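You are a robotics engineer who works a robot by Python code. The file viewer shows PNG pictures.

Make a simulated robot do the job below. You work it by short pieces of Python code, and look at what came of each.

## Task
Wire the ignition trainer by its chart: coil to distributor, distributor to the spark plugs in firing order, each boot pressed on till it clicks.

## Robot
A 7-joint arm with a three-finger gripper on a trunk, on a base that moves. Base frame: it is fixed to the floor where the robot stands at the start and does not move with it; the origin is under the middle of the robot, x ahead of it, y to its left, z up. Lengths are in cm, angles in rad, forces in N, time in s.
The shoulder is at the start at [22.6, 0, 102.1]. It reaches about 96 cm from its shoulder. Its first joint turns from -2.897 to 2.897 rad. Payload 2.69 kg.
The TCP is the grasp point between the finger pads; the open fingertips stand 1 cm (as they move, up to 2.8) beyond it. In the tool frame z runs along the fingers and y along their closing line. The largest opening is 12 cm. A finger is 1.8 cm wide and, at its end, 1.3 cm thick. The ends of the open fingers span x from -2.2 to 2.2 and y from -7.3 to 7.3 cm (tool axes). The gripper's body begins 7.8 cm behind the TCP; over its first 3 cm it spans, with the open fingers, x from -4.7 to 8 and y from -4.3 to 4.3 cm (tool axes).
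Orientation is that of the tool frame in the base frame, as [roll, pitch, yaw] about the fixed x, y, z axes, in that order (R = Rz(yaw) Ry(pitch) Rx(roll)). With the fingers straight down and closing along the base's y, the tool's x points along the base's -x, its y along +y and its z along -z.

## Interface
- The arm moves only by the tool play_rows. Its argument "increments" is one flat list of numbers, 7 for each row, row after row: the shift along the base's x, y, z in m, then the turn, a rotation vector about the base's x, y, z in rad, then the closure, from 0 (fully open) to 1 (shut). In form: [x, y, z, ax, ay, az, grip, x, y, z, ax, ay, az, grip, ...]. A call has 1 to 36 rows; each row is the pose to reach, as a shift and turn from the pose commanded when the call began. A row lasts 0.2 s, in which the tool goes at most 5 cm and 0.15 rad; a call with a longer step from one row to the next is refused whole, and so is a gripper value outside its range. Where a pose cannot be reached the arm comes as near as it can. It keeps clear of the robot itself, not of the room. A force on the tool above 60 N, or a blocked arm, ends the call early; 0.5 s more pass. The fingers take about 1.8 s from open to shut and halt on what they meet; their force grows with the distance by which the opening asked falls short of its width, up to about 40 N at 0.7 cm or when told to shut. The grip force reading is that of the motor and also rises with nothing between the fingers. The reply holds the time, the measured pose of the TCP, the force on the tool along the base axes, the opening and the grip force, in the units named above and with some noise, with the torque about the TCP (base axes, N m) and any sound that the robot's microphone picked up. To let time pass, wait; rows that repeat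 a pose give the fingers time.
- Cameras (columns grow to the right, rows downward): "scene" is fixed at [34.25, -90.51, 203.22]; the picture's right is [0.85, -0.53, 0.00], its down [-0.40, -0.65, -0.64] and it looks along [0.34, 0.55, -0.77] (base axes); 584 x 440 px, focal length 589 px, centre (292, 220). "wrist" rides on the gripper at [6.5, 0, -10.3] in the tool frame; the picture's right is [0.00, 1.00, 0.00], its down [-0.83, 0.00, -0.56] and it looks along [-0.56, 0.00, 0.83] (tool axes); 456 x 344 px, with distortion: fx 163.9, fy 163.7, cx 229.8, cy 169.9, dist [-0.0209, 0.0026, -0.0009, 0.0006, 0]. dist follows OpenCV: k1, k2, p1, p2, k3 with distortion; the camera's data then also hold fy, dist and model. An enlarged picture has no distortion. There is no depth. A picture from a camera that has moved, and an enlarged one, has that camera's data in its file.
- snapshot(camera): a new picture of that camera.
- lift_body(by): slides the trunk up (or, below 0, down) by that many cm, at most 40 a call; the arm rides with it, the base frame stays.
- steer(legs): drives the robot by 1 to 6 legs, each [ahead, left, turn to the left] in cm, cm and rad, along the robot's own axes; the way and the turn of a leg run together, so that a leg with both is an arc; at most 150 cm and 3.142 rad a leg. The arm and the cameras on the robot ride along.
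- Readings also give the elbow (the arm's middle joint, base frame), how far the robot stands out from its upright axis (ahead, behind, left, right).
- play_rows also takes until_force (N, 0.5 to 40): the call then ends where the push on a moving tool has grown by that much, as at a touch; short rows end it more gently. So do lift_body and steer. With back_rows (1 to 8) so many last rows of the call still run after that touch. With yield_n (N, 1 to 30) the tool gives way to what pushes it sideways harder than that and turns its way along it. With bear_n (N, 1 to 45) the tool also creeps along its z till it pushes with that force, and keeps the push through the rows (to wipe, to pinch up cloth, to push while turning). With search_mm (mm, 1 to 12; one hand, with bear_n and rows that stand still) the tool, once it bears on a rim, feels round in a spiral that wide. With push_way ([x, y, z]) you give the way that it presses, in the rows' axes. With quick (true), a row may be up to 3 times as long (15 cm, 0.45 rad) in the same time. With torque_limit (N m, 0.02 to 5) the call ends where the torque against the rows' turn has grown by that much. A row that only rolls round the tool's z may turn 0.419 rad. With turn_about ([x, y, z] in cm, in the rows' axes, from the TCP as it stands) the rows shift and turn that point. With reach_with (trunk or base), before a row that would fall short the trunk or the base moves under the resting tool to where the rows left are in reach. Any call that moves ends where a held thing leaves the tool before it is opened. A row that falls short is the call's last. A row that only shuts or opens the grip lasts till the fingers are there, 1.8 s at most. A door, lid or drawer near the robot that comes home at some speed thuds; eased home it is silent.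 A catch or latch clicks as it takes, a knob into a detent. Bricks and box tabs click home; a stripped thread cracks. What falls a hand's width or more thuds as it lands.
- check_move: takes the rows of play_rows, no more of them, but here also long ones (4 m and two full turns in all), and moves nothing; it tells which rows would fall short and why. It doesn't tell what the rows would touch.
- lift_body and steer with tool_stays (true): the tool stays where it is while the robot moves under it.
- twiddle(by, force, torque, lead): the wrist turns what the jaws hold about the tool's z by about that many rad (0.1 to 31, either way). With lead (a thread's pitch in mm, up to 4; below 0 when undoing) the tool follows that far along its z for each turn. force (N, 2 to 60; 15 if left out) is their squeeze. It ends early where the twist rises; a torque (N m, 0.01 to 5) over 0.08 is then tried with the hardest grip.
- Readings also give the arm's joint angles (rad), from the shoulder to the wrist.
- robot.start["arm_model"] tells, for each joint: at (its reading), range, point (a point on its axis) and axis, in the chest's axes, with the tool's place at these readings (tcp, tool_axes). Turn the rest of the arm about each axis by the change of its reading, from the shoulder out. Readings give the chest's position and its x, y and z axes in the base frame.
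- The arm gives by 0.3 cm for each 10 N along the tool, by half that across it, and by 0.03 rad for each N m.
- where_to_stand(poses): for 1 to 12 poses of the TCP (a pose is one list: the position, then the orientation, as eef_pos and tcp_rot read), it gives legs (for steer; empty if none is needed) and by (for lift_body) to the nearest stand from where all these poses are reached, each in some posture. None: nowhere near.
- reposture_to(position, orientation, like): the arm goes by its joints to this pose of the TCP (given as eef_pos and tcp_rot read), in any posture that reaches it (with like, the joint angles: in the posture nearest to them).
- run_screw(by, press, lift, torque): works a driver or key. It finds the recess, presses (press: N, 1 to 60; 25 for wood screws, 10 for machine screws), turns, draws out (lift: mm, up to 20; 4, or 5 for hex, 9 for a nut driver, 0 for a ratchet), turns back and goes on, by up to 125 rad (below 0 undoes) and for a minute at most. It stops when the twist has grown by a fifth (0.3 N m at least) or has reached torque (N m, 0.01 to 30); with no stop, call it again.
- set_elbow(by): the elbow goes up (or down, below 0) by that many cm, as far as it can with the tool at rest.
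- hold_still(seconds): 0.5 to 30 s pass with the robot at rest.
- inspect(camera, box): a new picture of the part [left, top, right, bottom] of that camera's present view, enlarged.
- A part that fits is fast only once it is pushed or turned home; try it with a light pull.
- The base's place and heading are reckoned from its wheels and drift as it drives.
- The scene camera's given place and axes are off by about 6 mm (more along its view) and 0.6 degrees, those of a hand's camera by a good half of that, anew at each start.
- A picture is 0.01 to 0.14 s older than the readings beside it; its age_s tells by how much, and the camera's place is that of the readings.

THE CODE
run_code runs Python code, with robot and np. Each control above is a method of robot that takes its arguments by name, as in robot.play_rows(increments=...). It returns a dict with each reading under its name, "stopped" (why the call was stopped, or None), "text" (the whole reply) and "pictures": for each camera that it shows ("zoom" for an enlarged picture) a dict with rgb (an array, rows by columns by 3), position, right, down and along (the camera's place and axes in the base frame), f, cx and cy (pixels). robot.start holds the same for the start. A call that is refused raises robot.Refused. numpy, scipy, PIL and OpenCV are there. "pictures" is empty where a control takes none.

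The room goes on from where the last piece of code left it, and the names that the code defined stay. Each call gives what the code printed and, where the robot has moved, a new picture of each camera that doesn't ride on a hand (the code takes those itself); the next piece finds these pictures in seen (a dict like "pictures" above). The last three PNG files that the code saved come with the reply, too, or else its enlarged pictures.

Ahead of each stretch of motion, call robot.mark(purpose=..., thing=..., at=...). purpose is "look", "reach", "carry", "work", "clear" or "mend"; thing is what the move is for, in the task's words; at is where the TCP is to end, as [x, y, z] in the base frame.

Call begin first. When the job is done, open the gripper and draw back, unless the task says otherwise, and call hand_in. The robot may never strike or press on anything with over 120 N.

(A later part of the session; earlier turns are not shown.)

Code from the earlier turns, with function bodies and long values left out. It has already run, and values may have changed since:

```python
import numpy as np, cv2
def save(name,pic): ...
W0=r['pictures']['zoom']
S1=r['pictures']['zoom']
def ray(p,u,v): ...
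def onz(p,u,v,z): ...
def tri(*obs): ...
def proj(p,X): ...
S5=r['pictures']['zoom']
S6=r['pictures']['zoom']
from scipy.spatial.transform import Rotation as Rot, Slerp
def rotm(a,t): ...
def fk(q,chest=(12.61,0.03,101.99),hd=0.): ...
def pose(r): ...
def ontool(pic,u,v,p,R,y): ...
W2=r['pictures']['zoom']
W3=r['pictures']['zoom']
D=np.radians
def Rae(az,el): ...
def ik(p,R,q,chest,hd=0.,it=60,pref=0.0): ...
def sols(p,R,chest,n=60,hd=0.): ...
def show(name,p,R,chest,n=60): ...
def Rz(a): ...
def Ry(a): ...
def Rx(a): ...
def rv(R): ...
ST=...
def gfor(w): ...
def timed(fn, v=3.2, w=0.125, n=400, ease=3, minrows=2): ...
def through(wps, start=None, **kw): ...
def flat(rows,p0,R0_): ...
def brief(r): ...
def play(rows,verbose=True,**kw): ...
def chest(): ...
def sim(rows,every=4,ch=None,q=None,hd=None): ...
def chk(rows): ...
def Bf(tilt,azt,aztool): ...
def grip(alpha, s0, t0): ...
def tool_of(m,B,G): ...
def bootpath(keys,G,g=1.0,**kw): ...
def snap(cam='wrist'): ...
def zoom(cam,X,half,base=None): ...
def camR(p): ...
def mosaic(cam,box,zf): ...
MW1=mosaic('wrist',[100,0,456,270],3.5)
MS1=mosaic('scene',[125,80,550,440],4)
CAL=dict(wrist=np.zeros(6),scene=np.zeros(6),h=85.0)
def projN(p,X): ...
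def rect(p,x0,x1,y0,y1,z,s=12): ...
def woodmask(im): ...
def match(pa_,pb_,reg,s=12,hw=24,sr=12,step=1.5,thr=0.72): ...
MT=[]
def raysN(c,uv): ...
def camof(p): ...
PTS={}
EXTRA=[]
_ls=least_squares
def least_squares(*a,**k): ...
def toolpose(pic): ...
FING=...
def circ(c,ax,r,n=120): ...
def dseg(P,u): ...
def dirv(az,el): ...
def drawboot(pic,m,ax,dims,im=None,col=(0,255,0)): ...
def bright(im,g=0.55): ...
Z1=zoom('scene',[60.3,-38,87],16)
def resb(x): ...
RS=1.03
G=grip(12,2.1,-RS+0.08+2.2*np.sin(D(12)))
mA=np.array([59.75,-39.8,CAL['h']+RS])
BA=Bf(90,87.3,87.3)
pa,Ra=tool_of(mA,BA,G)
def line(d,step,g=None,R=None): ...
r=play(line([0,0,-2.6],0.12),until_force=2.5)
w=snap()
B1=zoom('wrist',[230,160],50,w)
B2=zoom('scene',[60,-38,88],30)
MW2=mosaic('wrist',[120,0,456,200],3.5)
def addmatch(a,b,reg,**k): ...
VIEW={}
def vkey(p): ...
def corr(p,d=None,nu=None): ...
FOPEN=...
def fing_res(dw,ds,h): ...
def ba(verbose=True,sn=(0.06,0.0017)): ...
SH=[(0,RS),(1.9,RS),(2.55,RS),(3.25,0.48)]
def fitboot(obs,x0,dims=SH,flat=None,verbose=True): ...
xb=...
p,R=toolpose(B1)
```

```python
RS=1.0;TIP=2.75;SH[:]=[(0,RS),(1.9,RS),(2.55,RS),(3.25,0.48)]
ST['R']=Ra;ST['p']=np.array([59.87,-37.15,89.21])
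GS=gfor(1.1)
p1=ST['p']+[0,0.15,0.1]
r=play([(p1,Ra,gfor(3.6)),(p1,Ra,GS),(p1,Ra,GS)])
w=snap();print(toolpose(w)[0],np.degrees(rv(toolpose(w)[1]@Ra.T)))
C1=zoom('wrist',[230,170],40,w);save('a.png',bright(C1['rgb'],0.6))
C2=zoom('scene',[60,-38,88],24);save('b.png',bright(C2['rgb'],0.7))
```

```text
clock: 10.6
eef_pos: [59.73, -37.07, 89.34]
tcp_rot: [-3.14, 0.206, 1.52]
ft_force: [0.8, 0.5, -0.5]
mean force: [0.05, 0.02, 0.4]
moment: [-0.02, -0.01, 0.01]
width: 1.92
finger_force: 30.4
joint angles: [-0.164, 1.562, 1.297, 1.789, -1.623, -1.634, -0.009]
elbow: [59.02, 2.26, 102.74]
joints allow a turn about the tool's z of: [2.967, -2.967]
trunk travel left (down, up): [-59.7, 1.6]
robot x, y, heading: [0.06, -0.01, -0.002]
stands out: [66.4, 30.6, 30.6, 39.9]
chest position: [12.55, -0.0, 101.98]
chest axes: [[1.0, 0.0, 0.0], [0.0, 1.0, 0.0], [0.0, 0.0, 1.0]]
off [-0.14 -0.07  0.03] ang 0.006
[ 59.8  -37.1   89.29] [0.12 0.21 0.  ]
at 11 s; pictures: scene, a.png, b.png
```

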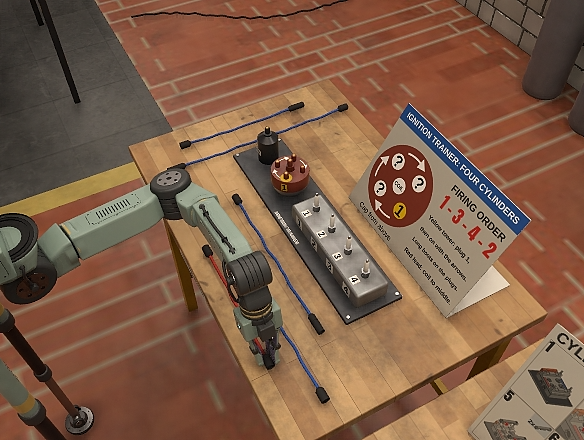

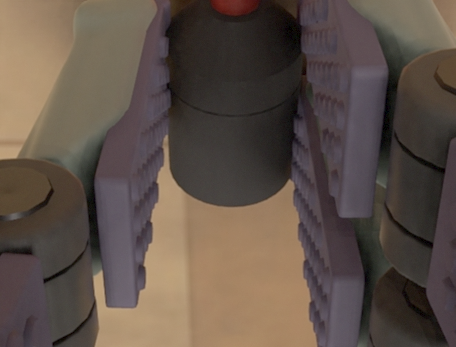

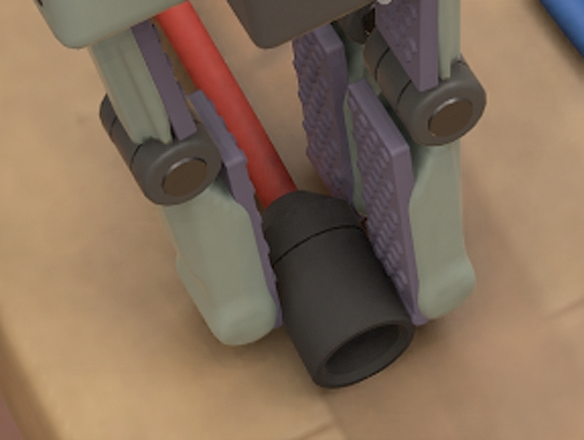

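```python
cS=corr(MS1)
scr=[onz(cS,*uv,87.46) for uv in [(893,947),(1088,854),(450,298),(618,239)]];print(np.array(scr))
c0=(scr[0]+scr[1])/2;c1=(scr[2]+scr[3])/2;bd=(c1-c0)/np.linalg.norm(c1-c0);bn=np.array([bd[1],-bd[0],0]);print('board dir',np.degrees(np.arctan2(bd[1],bd[0])))
def online(pic,u,v):
    o,d=ray(corr(pic),u,v);return o+d*((c0-o)@bn)/(d@bn)
def blob(pic,u,v,r=8):
    im=pic['rgb'][int(v)-r:int(v)+r+1,int(u)-r:int(u)+r+1].astype(float);m=(im[...,0]>170)&(im[...,1]>110)&(im[...,2]<110)
    yy,xx=np.nonzero(m);return (int(u)-r+xx.mean(),int(v)-r+yy.mean())
S5u={k:blob(S5,*uv) for k,uv in dict(coil=(194,42),mid=(319,219),T1=(298,290),T3=(251,227),T4=(340,193),T2=(389,256)).items()};print(S5u)
POST={k:online(S5,*S5u[k]) for k in ['coil','mid']}
for k,uv in dict(P1=(190,16),P2=(260,108),P3=(334,205),P4=(413,308)).items(): POST[k]=online(S6,*uv)
from scipy.optimize import brentq
f=lambda z:np.mean([onz(corr(S5),*S5u[k],z) for k in ['T1','T2','T3','T4']],0)[1]-POST['mid'][1]
zt=brentq(f,90,100)
for k in ['T1','T2','T3','T4']: POST[k]=onz(corr(S5),*S5u[k],zt)
for k,v in POST.items(): print(k,v)
for k in S5u: PTS[k]=[(S5,*S5u[k])]
xb=fitboot([(C1,'m',[(170,165),(233,207),(292,180),(195,197),(270,198)]),(C1,'seam',[(172,92),(233,116),(297,92)]),(C2,'m',[(413,330),(338,388),(313,372),(380,372)]),(C2,'bore',[(396,333),(330,369)]),(C2,'seam',[(272,266),(360,227),(315,236)])],[59.8,-39.8,87.0,87,0])
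p,R=toolpose(C1);print('mouth in tool',R.T@(xb[:3]-p),R.T@dirv(*xb[3:5]))
save('a.png',drawboot(C1,xb[:3],dirv(*xb[3:5]),SH,bright(C1['rgb'])));save('b.png',drawboot(C2,xb[:3],dirv(*xb[3:5]),SH,bright(C2['rgb'])))
def gripfrom(mt,axt):
    # mouth and axis in the tool frame -> tool pose in the boot frame
    ez=axt/np.linalg.norm(axt);ex=np.array([0,0,1.])-ez*ez[2];ex/=np.linalg.norm(ex);Bt=np.array([ex,np.cross(ez,ex),ez]).T
    return -Bt.T@mt,Bt.T
G=gripfrom(R.T@(xb[:3]-p),R.T@dirv(*xb[3:5]));print(G)
```

```text
[[ 80.55 -38.41  87.46]
 [ 93.78 -39.18  87.46]
 [ 83.74  21.25  87.46]
 [ 97.02  20.38  87.46]]
board dir 86.9087292492745
{'coil': (np.float64(193.69444444444446), np.float64(40.05555555555556)), 'mid': (np.float64(318.8157894736842), np.float64(218.82894736842104)), 'T1': (np.float64(297.36486486486484), np.float64(289.81081081081084)), 'T3': (np.float64(250.10526315789474), np.float64(226.05263157894737)), 'T4': (np.float64(340.0128205128205), np.float64(192.25641025641025)), 'T2': (np.float64(388.6666666666667), np.float64(254.8974358974359))}
coil [90.04 14.52 99.75]
mid [89.35  1.7  98.84]
P1 [ 88.61 -12.05  99.41]
P2 [ 88.2  -19.51  99.43]
P3 [ 87.8  -26.92  99.46]
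P4 [ 87.4  -34.33  99.53]
T1 [86.85 -0.53 97.44]
T2 [91.62 -0.78 97.44]
T3 [87.1   4.18 97.44]
T4 [91.85  3.94 97.44]
boot [ 59.65 -39.7   86.99  86.96  -1.46] max res 0.10
mouth in tool [-2.08 -0.02  2.79] [ 0.98  0.01 -0.18]
(array([-2.37, -0.  ,  2.55]), array([[ 0.18,  0.  ,  0.98],
       [ 0.01, -1.  ,  0.  ],
       [ 0.98,  0.01, -0.18]]))
at 11 s; pictures: a.png, b.png
```

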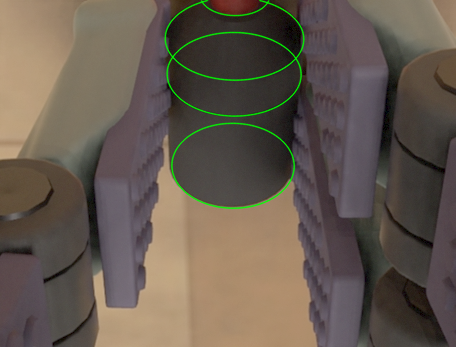

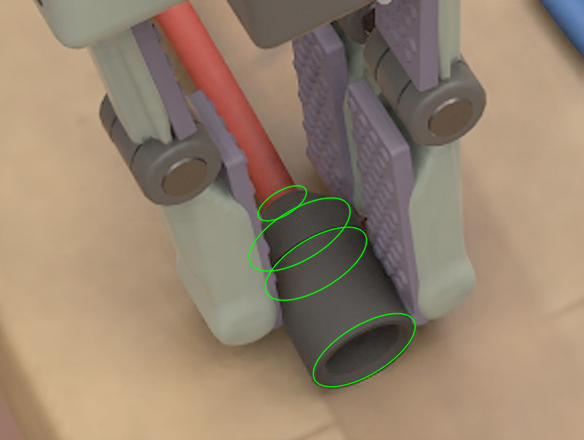

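```python
G=gripfrom(np.array([-2.05,0,2.78]),np.array([np.cos(D(11.5)),0,-np.sin(D(11.5))]))
def keyof(G,azt):
    B=ST['R']@G[1].T;m=ST['p']-B@G[0];ez=B[:,2];tilt=np.degrees(np.arccos(np.clip(ez[2],-1,1)))
    if tilt>1: 
        a=np.degrees(np.arctan2(ez[1],ez[0]));azt=a+360*round((azt-a)/360)
    T=(Rz(azt)@Ry(tilt)@Rz(-azt)).T@B
    return [*m,tilt,azt,np.degrees(np.arctan2(T[1,0],T[0,0]))]
k0=keyof(G,87);print(np.array(k0))
keys=[k0,[60.2,-37.5,94,88,87,82],[63,-25,112,70,90,40],[70,-6,121,55,110,20],[79,10,117,40,160,35],[87,14.5,108,12,172,45],[90,14.5,102,0,172,50]]
rr=bootpath(keys,G,GS);print(len(rr));q=sim(rr,3);chk(rr)
```

```text
[ 59.75 -39.58  87.02  90.5   87.3   87.3 ]
32
0  [ 59.9 -36.9  90.1] [-0.17  1.58  1.29  1.79 -1.63 -1.64 -0.01] elb [ 59.   3. 103.] wr [ 60. -32. 113.]
3  [ 60.2 -34.5  97.8] [-0.19  1.73  1.21  1.8  -1.7  -1.73 -0.01] elb [ 58.   3. 109.] wr [ 58. -31. 121.]
6  [ 60.3 -30.4 105.7] [-0.26  1.94  1.14  1.9  -1.64 -1.83  0.01] elb [ 55.   5. 116.] wr [ 51. -29. 127.]
9  [ 60.8 -25.4 112.2] [-0.39  2.08  1.04  2.04 -1.51 -1.9   0.13] elb [ 52.   9. 121.] wr [ 45. -26. 129.]
12  [ 62.4 -18.3 117.6] [-0.62  2.1   0.91  2.19 -1.34 -1.91  0.34] elb [ 49.  15. 122.] wr [ 42. -20. 130.]
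15  [ 64.9 -10.5 121.5] [-0.88  2.04  0.83  2.33 -1.09 -1.84  0.56] elb [ 44.  22. 121.] wr [ 42. -13. 128.]
18  [ 68.3  -2.2 122.2] [-1.11  1.97  0.92  2.41 -0.78 -1.72  0.73] elb [ 40.  28. 118.] wr [ 45.  -8. 123.]
21  [ 71.9   4.6 120.3] [-1.17  2.02  1.21  2.4  -0.42 -1.77  0.74] elb [ 38.  28. 119.] wr [ 51.  -6. 117.]
24  [ 77.5  10.2 117.1] [-1.1   2.04  1.46  2.22 -0.3  -1.78  0.9 ] elb [ 40.  27. 119.] wr [ 59.  -4. 113.]
27  [ 83.5  12.8 111.8] [-0.98  2.    1.56  2.   -0.44 -1.72  1.17] elb [ 44.  25. 117.] wr [ 66.  -3. 112.]
30  [ 88.2  12.7 105.3] [-0.8   1.92  1.66  1.76 -0.55 -1.75  1.36] elb [ 49.  22. 114.] wr [ 73.  -5. 110.]
31  [ 88.5  12.7 104.6] [-0.78  1.9   1.67  1.74 -0.55 -1.76  1.38] elb [ 49.  21. 113.] wr [ 74.  -5. 109.]
every row is in reach
at 11 s; pictures: scene
```

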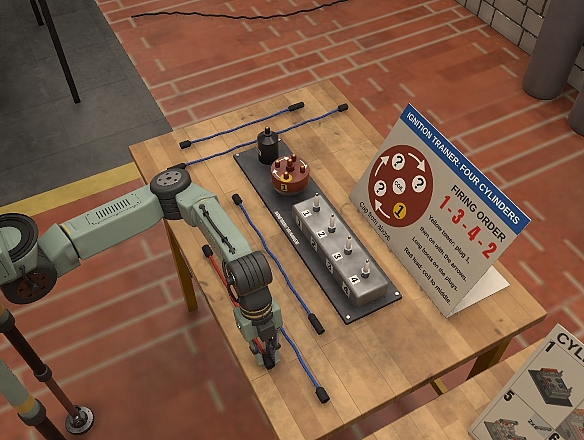

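```python
robot.mark(purpose='carry',thing='red lead, boot to the coil',at=[88.5,12.7,100.5])
r=play(bootpath(keys[:4],G,GS,v=2.8))
MW3=mosaic('wrist',[60,0,400,270],3.0);save('a.png',MW3)
z=zoom('scene',[70,0,105],110);save('b.png',z)
```

```text
clock: 15.2
eef_pos: [66.99, -4.66, 122.54]
tcp_rot: [1.712, -0.595, 1.68]
ft_force: [0.1, 0.4, -0.4]
moment: [-0.04, -0.01, -0.01]
width: 1.92
finger_force: 30.4
joint angles: [-1.052, 1.997, 0.853, 2.389, -0.908, -1.742, 0.691]
elbow: [40.68, 26.35, 119.02]
joints allow a turn about the tool's z of: [0.698, -3.84]
trunk travel left (down, up): [-59.7, 1.6]
robot x, y, heading: [0.06, -0.01, -0.002]
stands out: [70.4, 30.6, 32.8, 30.6]
chest position: [12.55, -0.0, 101.94]
chest axes: [[1.0, 0.0, -0.0001], [0.0, 1.0, -0.0001], [0.0001, 0.0001, 1.0]]
off [-0.12  0.16  0.07] ang 0.006
at 17 s; pictures: scene, a.png, b.png
```

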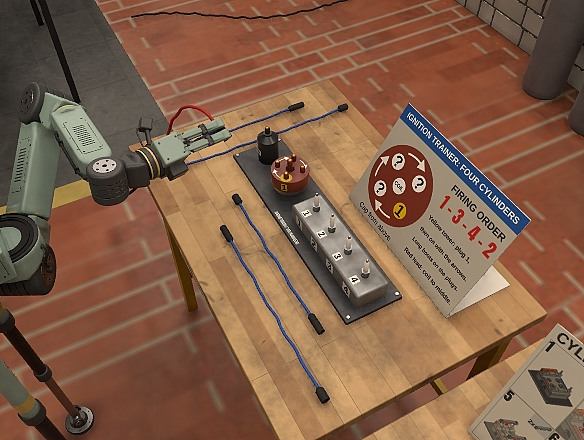

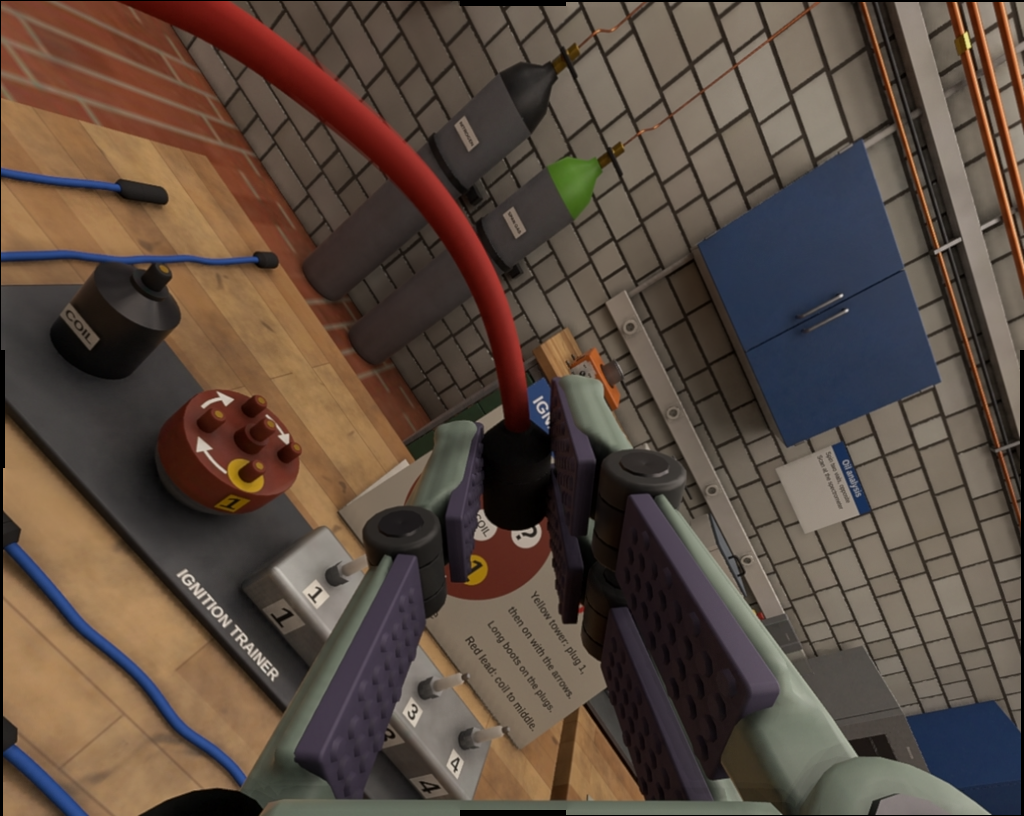

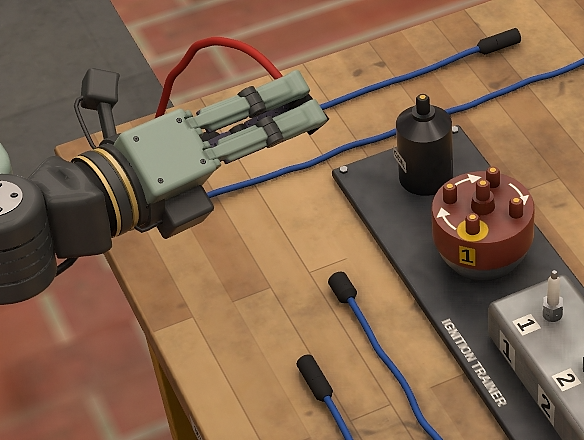

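```python
w=snap()
D1=zoom('wrist',POST['coil'],22,w);D2=zoom('wrist',POST['mid'],26,w);D3=zoom('wrist',POST['P1'],22,w);D4=zoom('wrist',(POST['P3']+POST['P4'])/2,22,w)
def marks(pic,names=None,g=0.7):
    im=bright(pic['rgb'],g).copy()
    for k,X in POST.items():
        u,z=projN(corr(pic),X)
        if z>0 and 0<u[0]<im.shape[1] and 0<u[1]<im.shape[0]: cv2.drawMarker(im,(int(round(u[0])),int(round(u[1]))),(0,255,0),cv2.MARKER_CROSS,5,1);print(k,u)
    return im
save('a.png',np.vstack([np.hstack([marks(D1),marks(D2)]),np.hstack([marks(D3),marks(D4)])]))
E1=zoom('scene',POST['P1'],12);E2=zoom('scene',POST['P2'],12);E3=zoom('scene',POST['P3'],12);E4=zoom('scene',POST['P4'],12)
save('b.png',np.vstack([np.hstack([marks(E1),marks(E2)]),np.hstack([marks(E3),marks(E4)])]))
```

```text
coil [222.21 153.58]
mid [233.25 163.21]
T1 [200.5 288.2]
T2 [307.34 230.29]
T3 [ 81.14 136.33]
T4 [203.09  91.93]
P1 [231.89 168.67]
P3 [164.01  69.44]
P4 [307.24 257.24]
P1 [353.09 246.19]
P2 [351.63 244.73]
P3 [348.72 245.45]
P4 [347.99 251.99]
at 23 s; pictures: a.png, b.png
```

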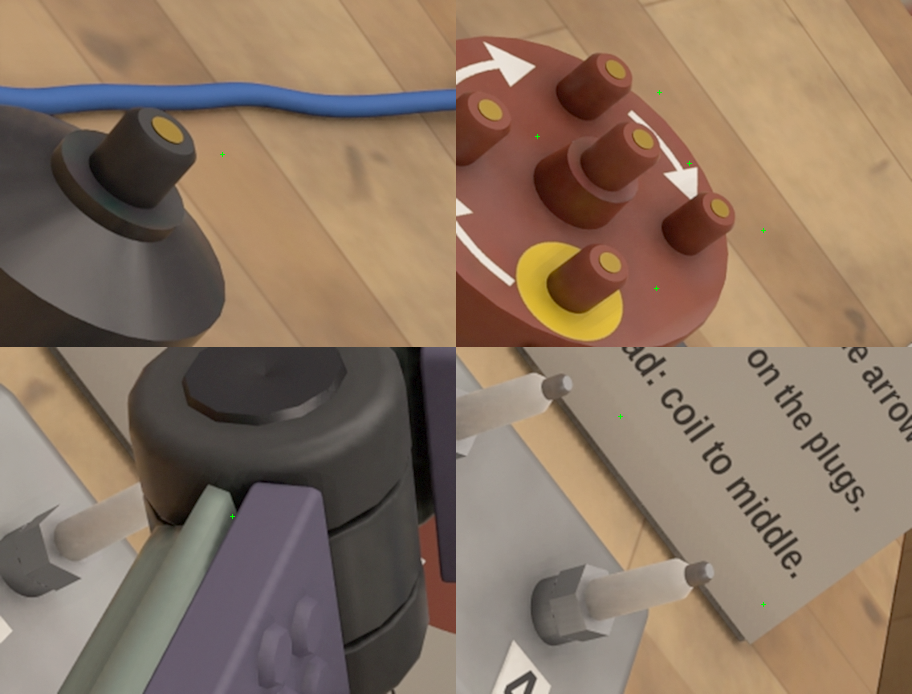

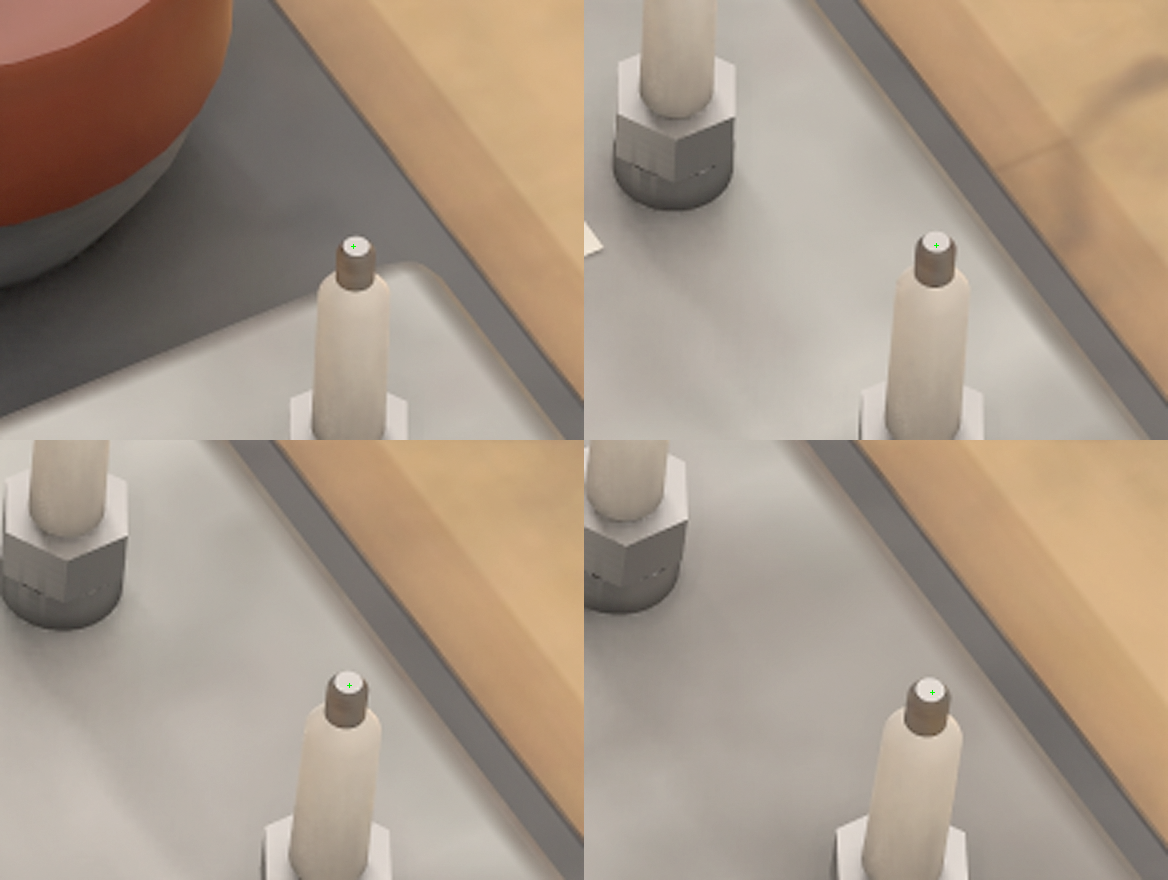

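```python
def blobc(pic,u,v,r=20):
    # centroid of the brass dot nearest to (u,v)
    im=pic['rgb'].astype(float)+1;u0=max(0,int(u)-r);v0=max(0,int(v)-r);s=im[v0:int(v)+r+1,u0:int(u)+r+1]
    c=im[int(v)-1:int(v)+2,int(u)-1:int(u)+2].reshape(-1,3).mean(0)
    m=(s[...,1]>0.72*c[1])&(s[...,2]/s[...,1]<0.62)&(s[...,1]/s[...,0]>0.55)
    n,lab=cv2.connectedComponents(m.astype(np.uint8));l=lab[int(v)-v0,int(u)-u0];yy,xx=np.nonzero(lab==l)
    if l==0 or len(xx)>0.6*m.size: print('blob?',u,v);return (u,v)
    return (u0+xx.mean(),v0+yy.mean())
PTS['coil'].append((D1,*blobc(D1,167,130)))
for k,uv in dict(mid=(642-456,139),T1=(609-456,262),T2=(720-456,208),T3=(490-456,110),T4=(615-456,69)).items(): PTS[k].append((D2,*blobc(D2,*uv)));print(k,PTS[k][-1][1:])
PTS['P1']=[(E1,356,246)];PTS['P2']=[(E2,936-584,242)]
PTS['P3']=[(E3,348,682-440),(D4,564-456,384-347)];PTS['P4']=[(E4,930-584,690-440),(D4,707-456,571-347)]
addmatch(MW3,MS1,(70,125,-30,40),hw=18,step=1.0,sr=10)
out=ba();POST.update({k:v for k,v in out.items() if k in POST})
```

```text
mid (np.float64(186.9784946236559), np.float64(138.27598566308245))
T1 (np.float64(153.99354838709678), np.float64(261.8677419354839))
T2 (np.float64(263.9778761061947), np.float64(207.4867256637168))
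T3 (np.float64(34.10029498525074), np.float64(109.23598820058997))
T4 (np.float64(159.52208835341366), np.float64(68.6425702811245))
409 [ 0.07 -0.11  0.  ] [0.05 0.08 0.  ]
wrist [-0.02 -0.07  0.37] [-0.31 -0.21 -0.04] sd [0.04 0.05 0.06] [0.07 0.08 0.08]
scene [-0.13 -0.38 -0.55] [ 0.02 -0.27 -0.36] sd [0.21 0.26 0.25] [0.1  0.09 0.08]
h 86.00 +- 0.08
rms [0.6, 0.6, 0.5, 0.4, 0.5, 0.2, 0.2, 0.2, 0.3, 0.3, 0.3, 0.3, 0.3, 0.2, 0.6, 0.3, 0.1, 0.1, 0.3, 0.2, 0.1, 0.4, 0.0, 0.3, 1.2]
  view [ 32.49 -39.84 110.24] [ 0.01 -0.    0.03] [-0.13 -0.04 -0.02]
  view [ 56.55  -1.26 127.32] [ 0.01 -0.01  0.01] [ 0.06  0.01 -0.03]
  view [ 56.55  -1.25 127.32] [ 0.04  0.04 -0.01] [-0.03  0.05  0.07]
  view [ 60.32 -28.79  97.95] [-0.04 -0.01  0.01] [-0.01  0.02 -0.05]
  view [ 60.75 -26.7  103.36] [ 0.03  0.   -0.06] [ 0.06 -0.03  0.04]
screw_fr [ 80.63 -38.44  87.42] [0.08 0.07 0.09]
coil [90.94 16.04 98.36] [0.2 0.2 0.2]
mid [90.25  3.06 97.43] [0.15 0.13 0.16]
T1 [87.7   0.78 96.03] [0.14 0.12 0.16]
T3 [87.97  5.58 96.02] [0.16 0.14 0.18]
T4 [92.8   5.34 96.01] [0.17 0.14 0.17]
T2 [92.55  0.53 96.01] [0.16 0.12 0.16]
P3 [ 88.7  -25.92  97.99] [0.11 0.08 0.14]
P4 [ 88.3  -33.43  98.01] [0.11 0.08 0.15]
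at 23 s; pictures: none, as the robot has not moved
```

```python
POST['P1']=onz(corr(E1),356,246,98.0);POST['P2']=onz(corr(E2),352,242,98.0);print(POST['P1'],POST['P2'])
c=POST['coil']
keys=[keyof(G,110),[79,11,117,38,160,35],[87.5,15.5,108,14,172,45],[c[0],c[1],c[2]+1.6,0,172,50]]
rr=bootpath(keys,G,GS,v=2.2,w=0.1);sim(rr,4)
robot.mark(purpose='carry',thing='red lead, boot to the coil',at=[round(float(v),1) for v in rr[-1][0]])
r=play(rr)
w=snap();save('a.png',w)
H1=zoom('wrist',c+[0,0,1.5],45,w);save('b.png',marks(H1))
H2=zoom('scene',c+[-5,0,0],55);save('c.png',marks(H2))
```

```text
[ 89.53 -10.91  98.  ] [ 89.12 -18.42  98.  ]
0  [ 67.3  -4.3 122.4] [-1.06  1.99  0.87  2.4  -0.87 -1.74  0.69] elb [ 41.  26. 119.] wr [ 44.  -9. 125.]
4  [ 70.1   2.8 121.2] [-1.16  2.03  1.12  2.43 -0.52 -1.78  0.7 ] elb [ 38.  28. 119.] wr [ 49.  -7. 118.]
8  [ 74.8   9.3 118.7] [-1.17  2.04  1.37  2.31 -0.3  -1.77  0.85] elb [ 38.  28. 119.] wr [ 56.  -3. 114.]
12  [ 81.2  12.8 114.4] [-1.06  1.99  1.51  2.1  -0.34 -1.73  1.08] elb [ 42.  27. 117.] wr [ 63.  -2. 113.]
16  [ 86.7  14.1 108.1] [-0.9   1.91  1.6   1.87 -0.44 -1.72  1.29] elb [ 46.  24. 114.] wr [ 70.  -3. 111.]
20  [ 89.4  14.3 102.5] [-0.8   1.83  1.67  1.72 -0.47 -1.73  1.4 ] elb [ 50.  22. 111.] wr [ 75.  -3. 107.]
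clock: 27.3
eef_pos: [89.38, 14.12, 102.61]
tcp_rot: [3.141, -1.376, 0.87]
ft_force: [0.0, 0.3, 0.0]
moment: [-0.01, 0.0, -0.03]
width: 1.89
finger_force: 30.7
joint angles: [-0.794, 1.838, 1.674, 1.723, -0.473, -1.735, 1.396]
elbow: [49.12, 22.38, 111.24]
joints allow a turn about the tool's z of: [1.745, -5.585]
trunk travel left (down, up): [-59.7, 1.6]
robot x, y, heading: [0.06, -0.01, -0.002]
stands out: [93.1, 30.6, 30.6, 30.6]
chest position: [12.68, 0.01, 102.04]
chest axes: [[1.0, 0.0, 0.0], [0.0, 1.0, 0.0], [0.0, 0.0, 1.0]]
off [-0.07 -0.15  0.09] ang 0.007
coil [232.09 225.62]
coil [398.74 192.71]
mid [519.36 364.62]
T1 [498.7  433.03]
T3 [453.21 371.32]
T4 [539.8  338.92]
at 28 s; pictures: scene, a.png, b.png, c.png
```

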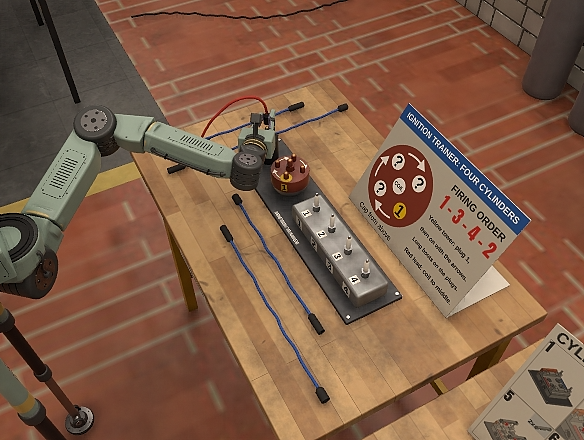

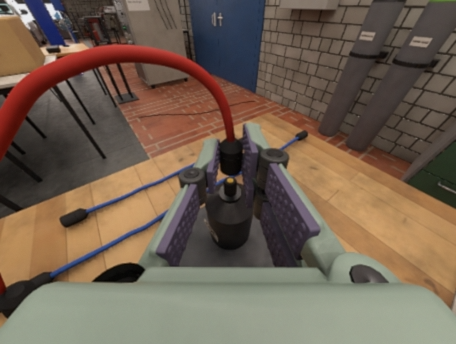

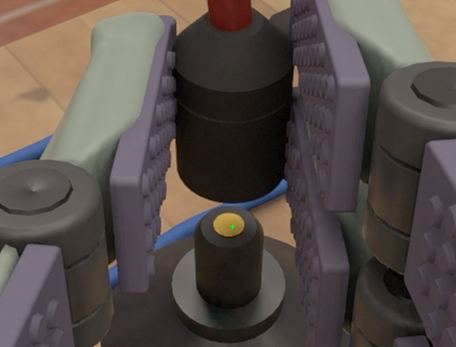

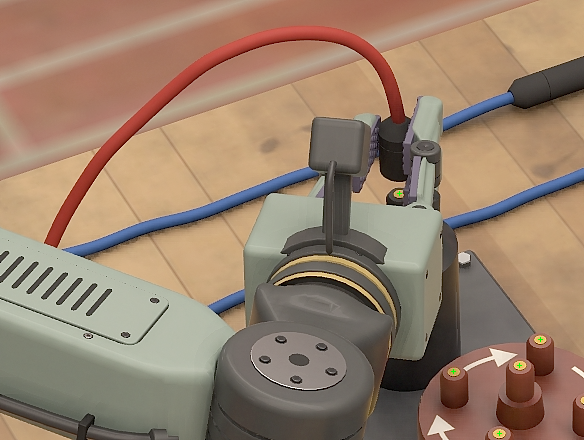

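```python
H3=zoom('scene',c+[0,0,2.5],14);H4=zoom('wrist',c+[0,0,2.2],34)
save('a.png',bright(H3['rgb'],0.55));save('b.png',bright(H4['rgb'],0.55))
PTS['coil'].append((H1,*blobc(H1,229,224)));out=ba(False);POST.update({k:v for k,v in out.items() if k in POST});print(POST['coil'],CAL)
p,R=toolpose(H1);B=R@G[1].T;m=p-B@G[0];print('model mouth',m,B[:,2])
save('c.png',np.hstack([drawboot(H3,m,B[:,2],SH,bright(H3['rgb'])),cv2.copyMakeBorder(drawboot(H4,m,B[:,2],SH,bright(H4['rgb'])),0,440-H4['rgb'].shape[0],0,0,0)]))
```

```text
[90.92 16.09 98.37] {'wrist': array([-0.02, -0.07,  0.35, -0.01, -0.  , -0.  ]), 'scene': array([-0.12, -0.4 , -0.57,  0.  , -0.  , -0.01]), 'h': np.float64(86.01850964214941)}
model mouth [90.96 16.12 99.98] [-0.01 -0.    1.  ]
at 32 s; pictures: a.png, b.png, c.png
```

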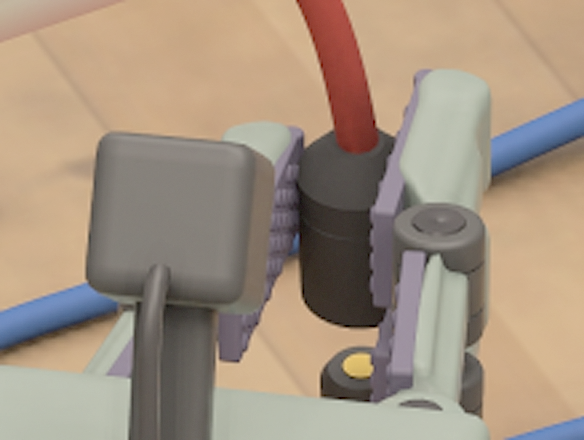

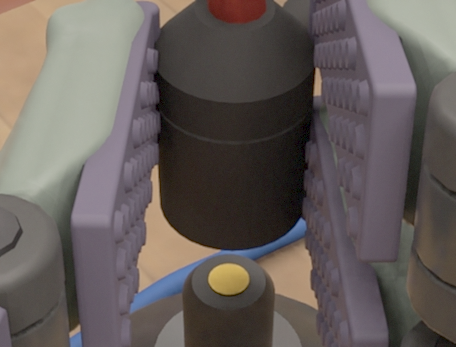

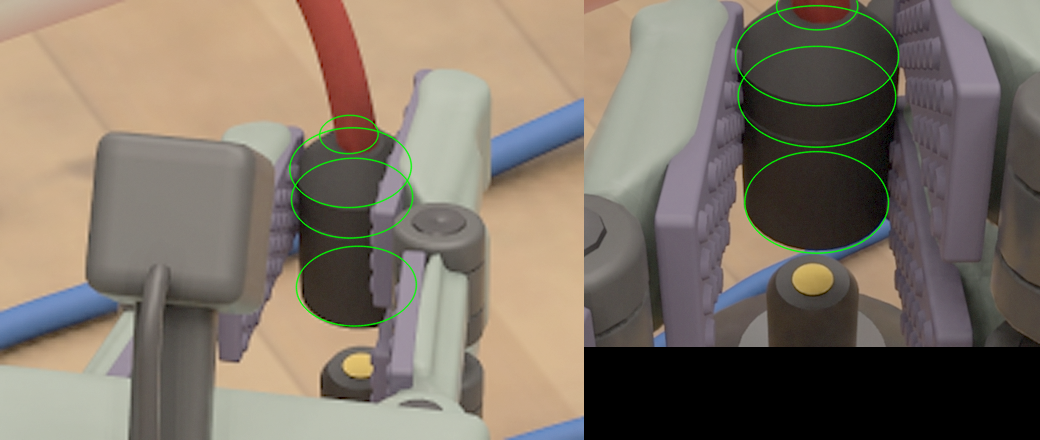

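```python
def mouth(G,pic=None):
    p,R=toolpose(pic or snap());B=R@G[1].T;return p-B@G[0],B[:,2]
d=np.array([-0.08,0.0,0])
robot.mark(purpose='work',thing='press red boot onto the coil',at=[round(float(v),1) for v in ST['p']+d+[0,0,-3.4]])
p0=ST['p']+d
rows=[(p0+[0,0,-z],ST['R'],GS) for z in [0.4,0.9,1.3,1.6,1.85,2.1,2.3,2.5,2.7,2.85,3.0,3.15,3.3,3.42,3.54,3.66,3.78,3.9,4.0]]
r=play(rows,until_force=22)
w=snap();print(mouth(G,w))
H5=zoom('wrist',c+[0,0,0],40,w);save('a.png',bright(H5['rgb'],0.55))
```

```text
clock: 35.7
eef_pos: [89.18, 14.09, 99.16]
tcp_rot: [3.115, -1.389, 0.897]
ft_force: [-1.2, -2.2, 10.8]
moment: [0.15, -0.18, -0.01]
width: 1.89
finger_force: 30.7
joint angles: [-0.787, 1.787, 1.724, 1.737, -0.412, -1.744, 1.344]
elbow: [49.92, 22.39, 109.21]
joints allow a turn about the tool's z of: [1.92, -5.411]
trunk travel left (down, up): [-59.7, 1.6]
robot x, y, heading: [0.06, -0.01, -0.002]
stands out: [92.9, 30.6, 30.6, 30.6]
chest position: [12.45, -0.04, 102.1]
chest axes: [[1.0, 0.0, 0.0013], [0.0, 1.0, 0.0003], [-0.0013, -0.0003, 1.0]]
heard: snap
off [-0.19 -0.18  0.64] ang 0.020
(array([90.78, 15.96, 96.7 ]), array([-0.02, -0.01,  1.  ]))
at 36 s; pictures: scene, a.png
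```

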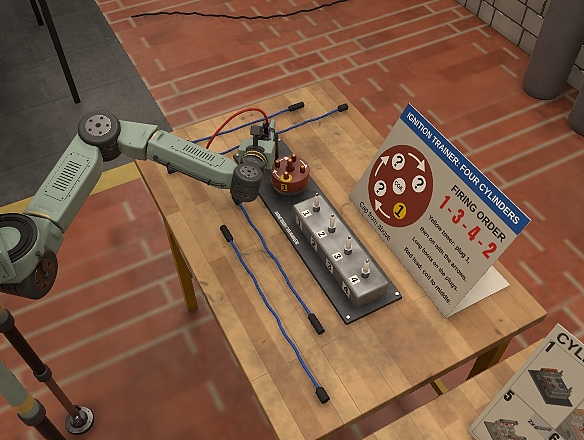

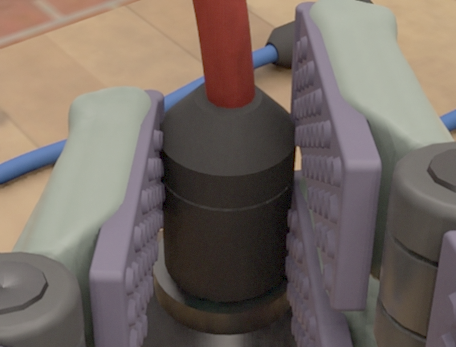

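```python
robot.mark(purpose='work',thing='light pull on red boot at the coil',at=[89.3,14.2,99.5])
p0=ST['p'].copy()
r=play([(p0+[0,0,z],ST['R'],GS) for z in [0.45,0.75,0.95,0.95,0.95]])
w=snap();print(mouth(G,w))
H6=zoom('wrist',c+[0,0,0],40,w);save('a.png',bright(H6['rgb'],0.55));save('b.png',w)
```

```text
clock: 37.1
eef_pos: [89.26, 14.16, 99.15]
tcp_rot: [-3.131, -1.364, 0.858]
ft_force: [-2.7, -1.7, -6.2]
mean force: [-2.07, -1.44, -5.3]
moment: [-0.13, 0.08, 0.05]
width: 1.89
finger_force: 30.9
joint angles: [-0.787, 1.801, 1.717, 1.733, -0.452, -1.737, 1.353]
elbow: [49.85, 22.51, 109.94]
joints allow a turn about the tool's z of: [1.92, -5.585]
trunk travel left (down, up): [-59.7, 1.6]
robot x, y, heading: [0.06, -0.01, -0.002]
stands out: [93.0, 30.6, 30.6, 30.6]
chest position: [12.59, -0.02, 102.04]
chest axes: [[1.0, -0.0001, -0.0004], [0.0001, 1.0, 0.0], [0.0004, 0.0, 1.0]]
off [-0.11 -0.11 -0.32] ang 0.008
(array([90.7 , 15.95, 96.58]), array([0.01, 0.01, 1.  ]))
at 37 s; pictures: scene, a.png, b.png
```

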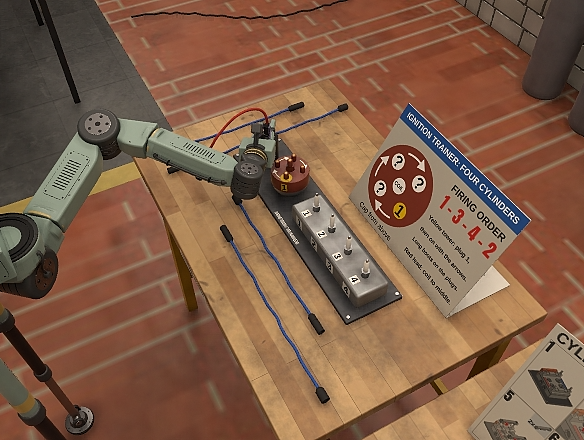

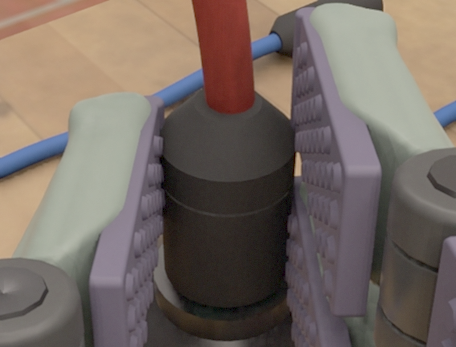

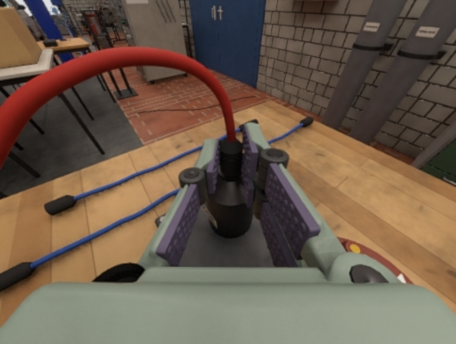

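```python
robot.mark(purpose='clear',thing='red boot on the coil',at=[84.5,8.5,101.5])
p0=ST['p']+[-0.08,-0.08,-0.3];Rc=ST['R'];g4=gfor(4.4)
r=play([(p0,Rc,GS),(p0,Rc,g4)],verbose=False)
robot.mark(purpose='reach',thing='red lead, free boot',at=[64,15,101])
rr=through([(p0-Rc[:,2]*4.5+[0,0,0.5],Rc,g4),([76,6,104],Rae(35,28),g4),([64,14,102],Rae(5,50),g4)],v=2.6);sim(rr,4)
r=play(rr)
w=snap();save('a.png',w)
J1=zoom('scene',[78,18,93],55);save('b.png',J1)
```

```text
0  [89.  13.7 99.3] [-0.78  1.8   1.71  1.74 -0.44 -1.75  1.35] elb [ 50.  22. 110.] wr [ 74.  -4. 104.]
4  [ 83.    8.5 102.1] [-0.82  1.83  1.58  1.96 -0.56 -1.9   1.36] elb [ 49.  23. 111.] wr [ 67.  -8. 108.]
8  [ 74.5   6.1 104. ] [-1.04  1.8   1.26  2.24 -0.9  -1.83  1.52] elb [ 43.  28. 111.] wr [ 57.  -5. 116.]
12  [ 66.8  10.7 103. ] [-1.4   1.64  1.01  2.37 -1.28 -1.62  1.99] elb [ 32.  35. 107.] wr [ 50.   7. 120.]
15  [ 64.  14. 102.] [-1.54  1.56  0.96  2.35 -1.45 -1.57  2.28] elb [ 27.  36. 104.] wr [ 49.  13. 120.]
clock: 42.2
eef_pos: [64.12, 13.91, 102.1]
tcp_rot: [-3.137, -0.701, 0.081]
ft_force: [-0.2, 0.8, 0.1]
moment: [0.0, 0.0, 0.0]
width: 4.41
finger_force: 0.0
joint angles: [-1.546, 1.576, 0.958, 2.346, -1.461, -1.557, 2.278]
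elbow: [26.62, 35.93, 103.98]
joints allow a turn about the tool's z of: [0.698, -5.236]
trunk travel left (down, up): [-59.7, 1.6]
robot x, y, heading: [0.06, -0.01, -0.002]
stands out: [67.8, 30.6, 42.6, 30.6]
chest position: [12.59, 0.02, 101.74]
chest axes: [[1.0, 0.0, 0.0], [0.0, 1.0, 0.0], [0.0, 0.0, 1.0]]
off [ 0.12 -0.09  0.1 ] ang 0.006
at 42 s; pictures: scene, a.png, b.png
```

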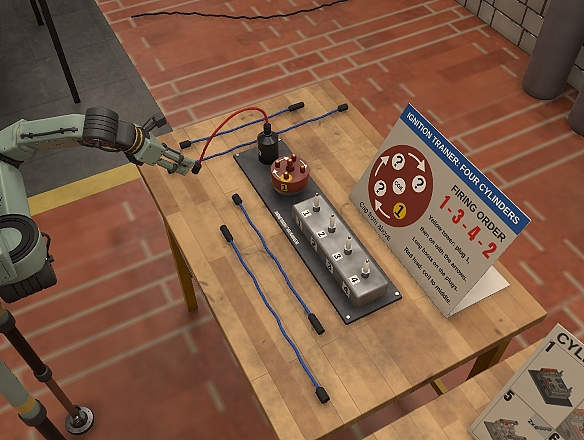

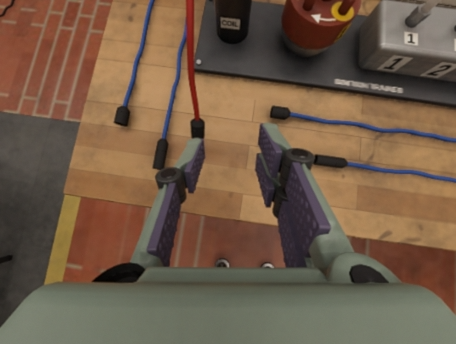

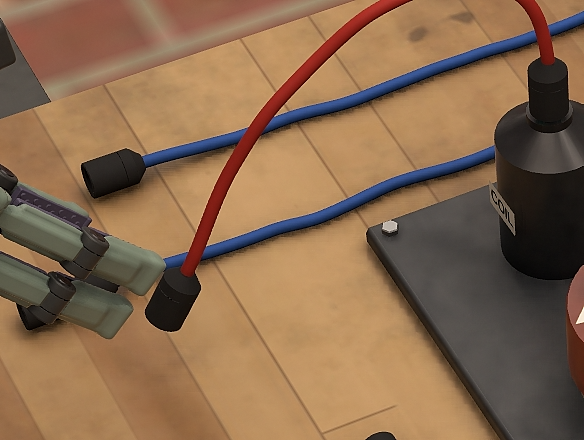

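```python
K1=zoom('wrist',[198,128],20,w);K2=zoom('scene',[196,167],13)
save('a.png',bright(K1['rgb']));save('b.png',bright(K2['rgb']))
MW4=mosaic('wrist',[80,0,456,200],3.0)
addmatch(MW4,MS1,(58,90,-25,40),hw=18,step=1.0,sr=8)
out=ba();POST.update({k:v for k,v in out.items() if k in POST});save('c.png',MW4)
```

```text
108 [ 0.16 -0.05  0.  ] [0.05 0.07 0.  ]
wrist [-0.04 -0.07  0.33] [-0.27 -0.17 -0.06] sd [0.03 0.04 0.05] [0.07 0.06 0.06]
scene [-0.09 -0.42 -0.57] [ 0.02 -0.31 -0.42] sd [0.17 0.19 0.19] [0.07 0.07 0.06]
h 86.03 +- 0.07
rms [0.6, 0.5, 0.5, 0.5, 0.5, 0.2, 0.2, 0.2, 0.3, 0.3, 0.3, 0.3, 0.3, 0.2, 0.5, 0.6, 0.3, 0.1, 0.1, 0.3, 0.2, 0.1, 0.4, 0.0, 0.3, 1.1]
  view [ 32.49 -39.84 110.24] [ 0.01 -0.    0.04] [-0.17 -0.04 -0.05]
  view [ 56.55  -1.26 127.32] [ 0.   -0.01 -0.  ] [ 0.07 -0.01 -0.03]
  view [ 56.55  -1.25 127.32] [ 0.04  0.04 -0.03] [ 0.   -0.    0.07]
  view [ 60.32 -28.79  97.95] [-0.05 -0.01  0.02] [-0.03  0.03 -0.07]
  view [ 60.75 -26.7  103.36] [ 0.02  0.01 -0.05] [ 0.03 -0.02  0.02]
  view [ 62.28  13.75 113.98] [ 0.   -0.04  0.  ] [0.04 0.05 0.07]
  view [ 83.74   7.6  110.91] [ 0.    0.02 -0.  ] [-0.01  0.   -0.  ]
screw_fr [ 80.61 -38.4   87.45] [0.07 0.05 0.07]
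coil [90.83 16.05 98.44] [0.13 0.16 0.18]
mid [90.16  3.09 97.49] [0.11 0.11 0.15]
T1 [87.62  0.81 96.1 ] [0.1  0.1  0.15]
T3 [87.88  5.61 96.09] [0.11 0.12 0.16]
T4 [92.71  5.37 96.08] [0.12 0.12 0.16]
T2 [92.47  0.57 96.08] [0.11 0.1  0.15]
P3 [ 88.66 -25.87  98.04] [0.09 0.07 0.13]
P4 [ 88.28 -33.38  98.05] [0.09 0.07 0.13]
at 42 s; pictures: a.png, b.png, c.png
```

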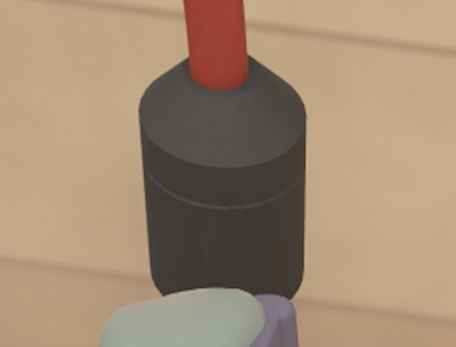

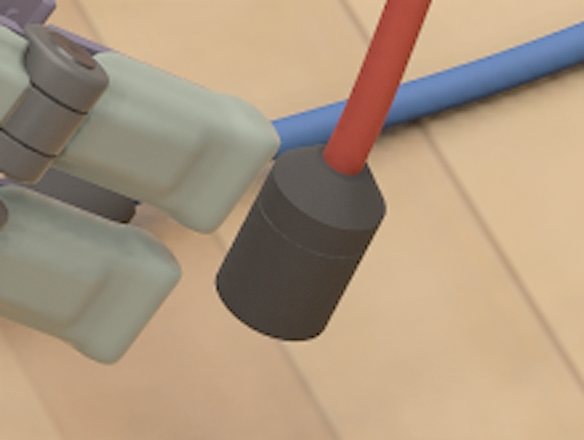

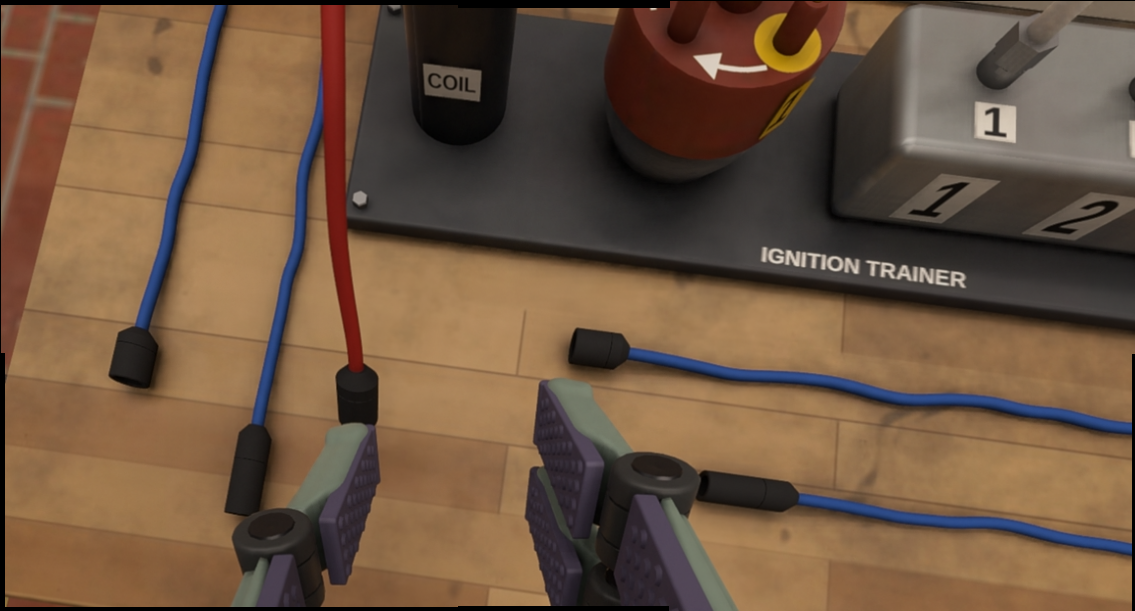

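```python
m0=tri((corr(K1),226,265),(corr(K2),272,298))[0];print(m0)
xb=fitboot([(K1,'m',[(150,270),(304,270),(160,295),(292,298)]),(K1,'seam',[(145,165),(224,208),(305,165),(180,200),(270,199)]),(K1,'sh',[(139,110),(307,113),(223,168),(170,77)]),
 (K2,'m',[(216,281),(260,333),(296,341),(322,333),(230,312)]),(K2,'seam',[(260,203),(290,243),(340,259),(362,254)]),(K2,'sh',[(386,206),(340,230),(275,165),(295,148)])],[*m0,0,65])
ax=dirv(*xb[3:5]);print(ax)
save('a.png',drawboot(K1,xb[:3],ax,SH,bright(K1['rgb'])));save('b.png',drawboot(K2,xb[:3],ax,SH,bright(K2['rgb'])))
```

```text
[69.82 19.46 89.5 ]
boot [ 69.79  19.44  89.47 -10.92  59.26] max res 0.05
[ 0.5  -0.1   0.86]
at 42 s; pictures: a.png, b.png
```

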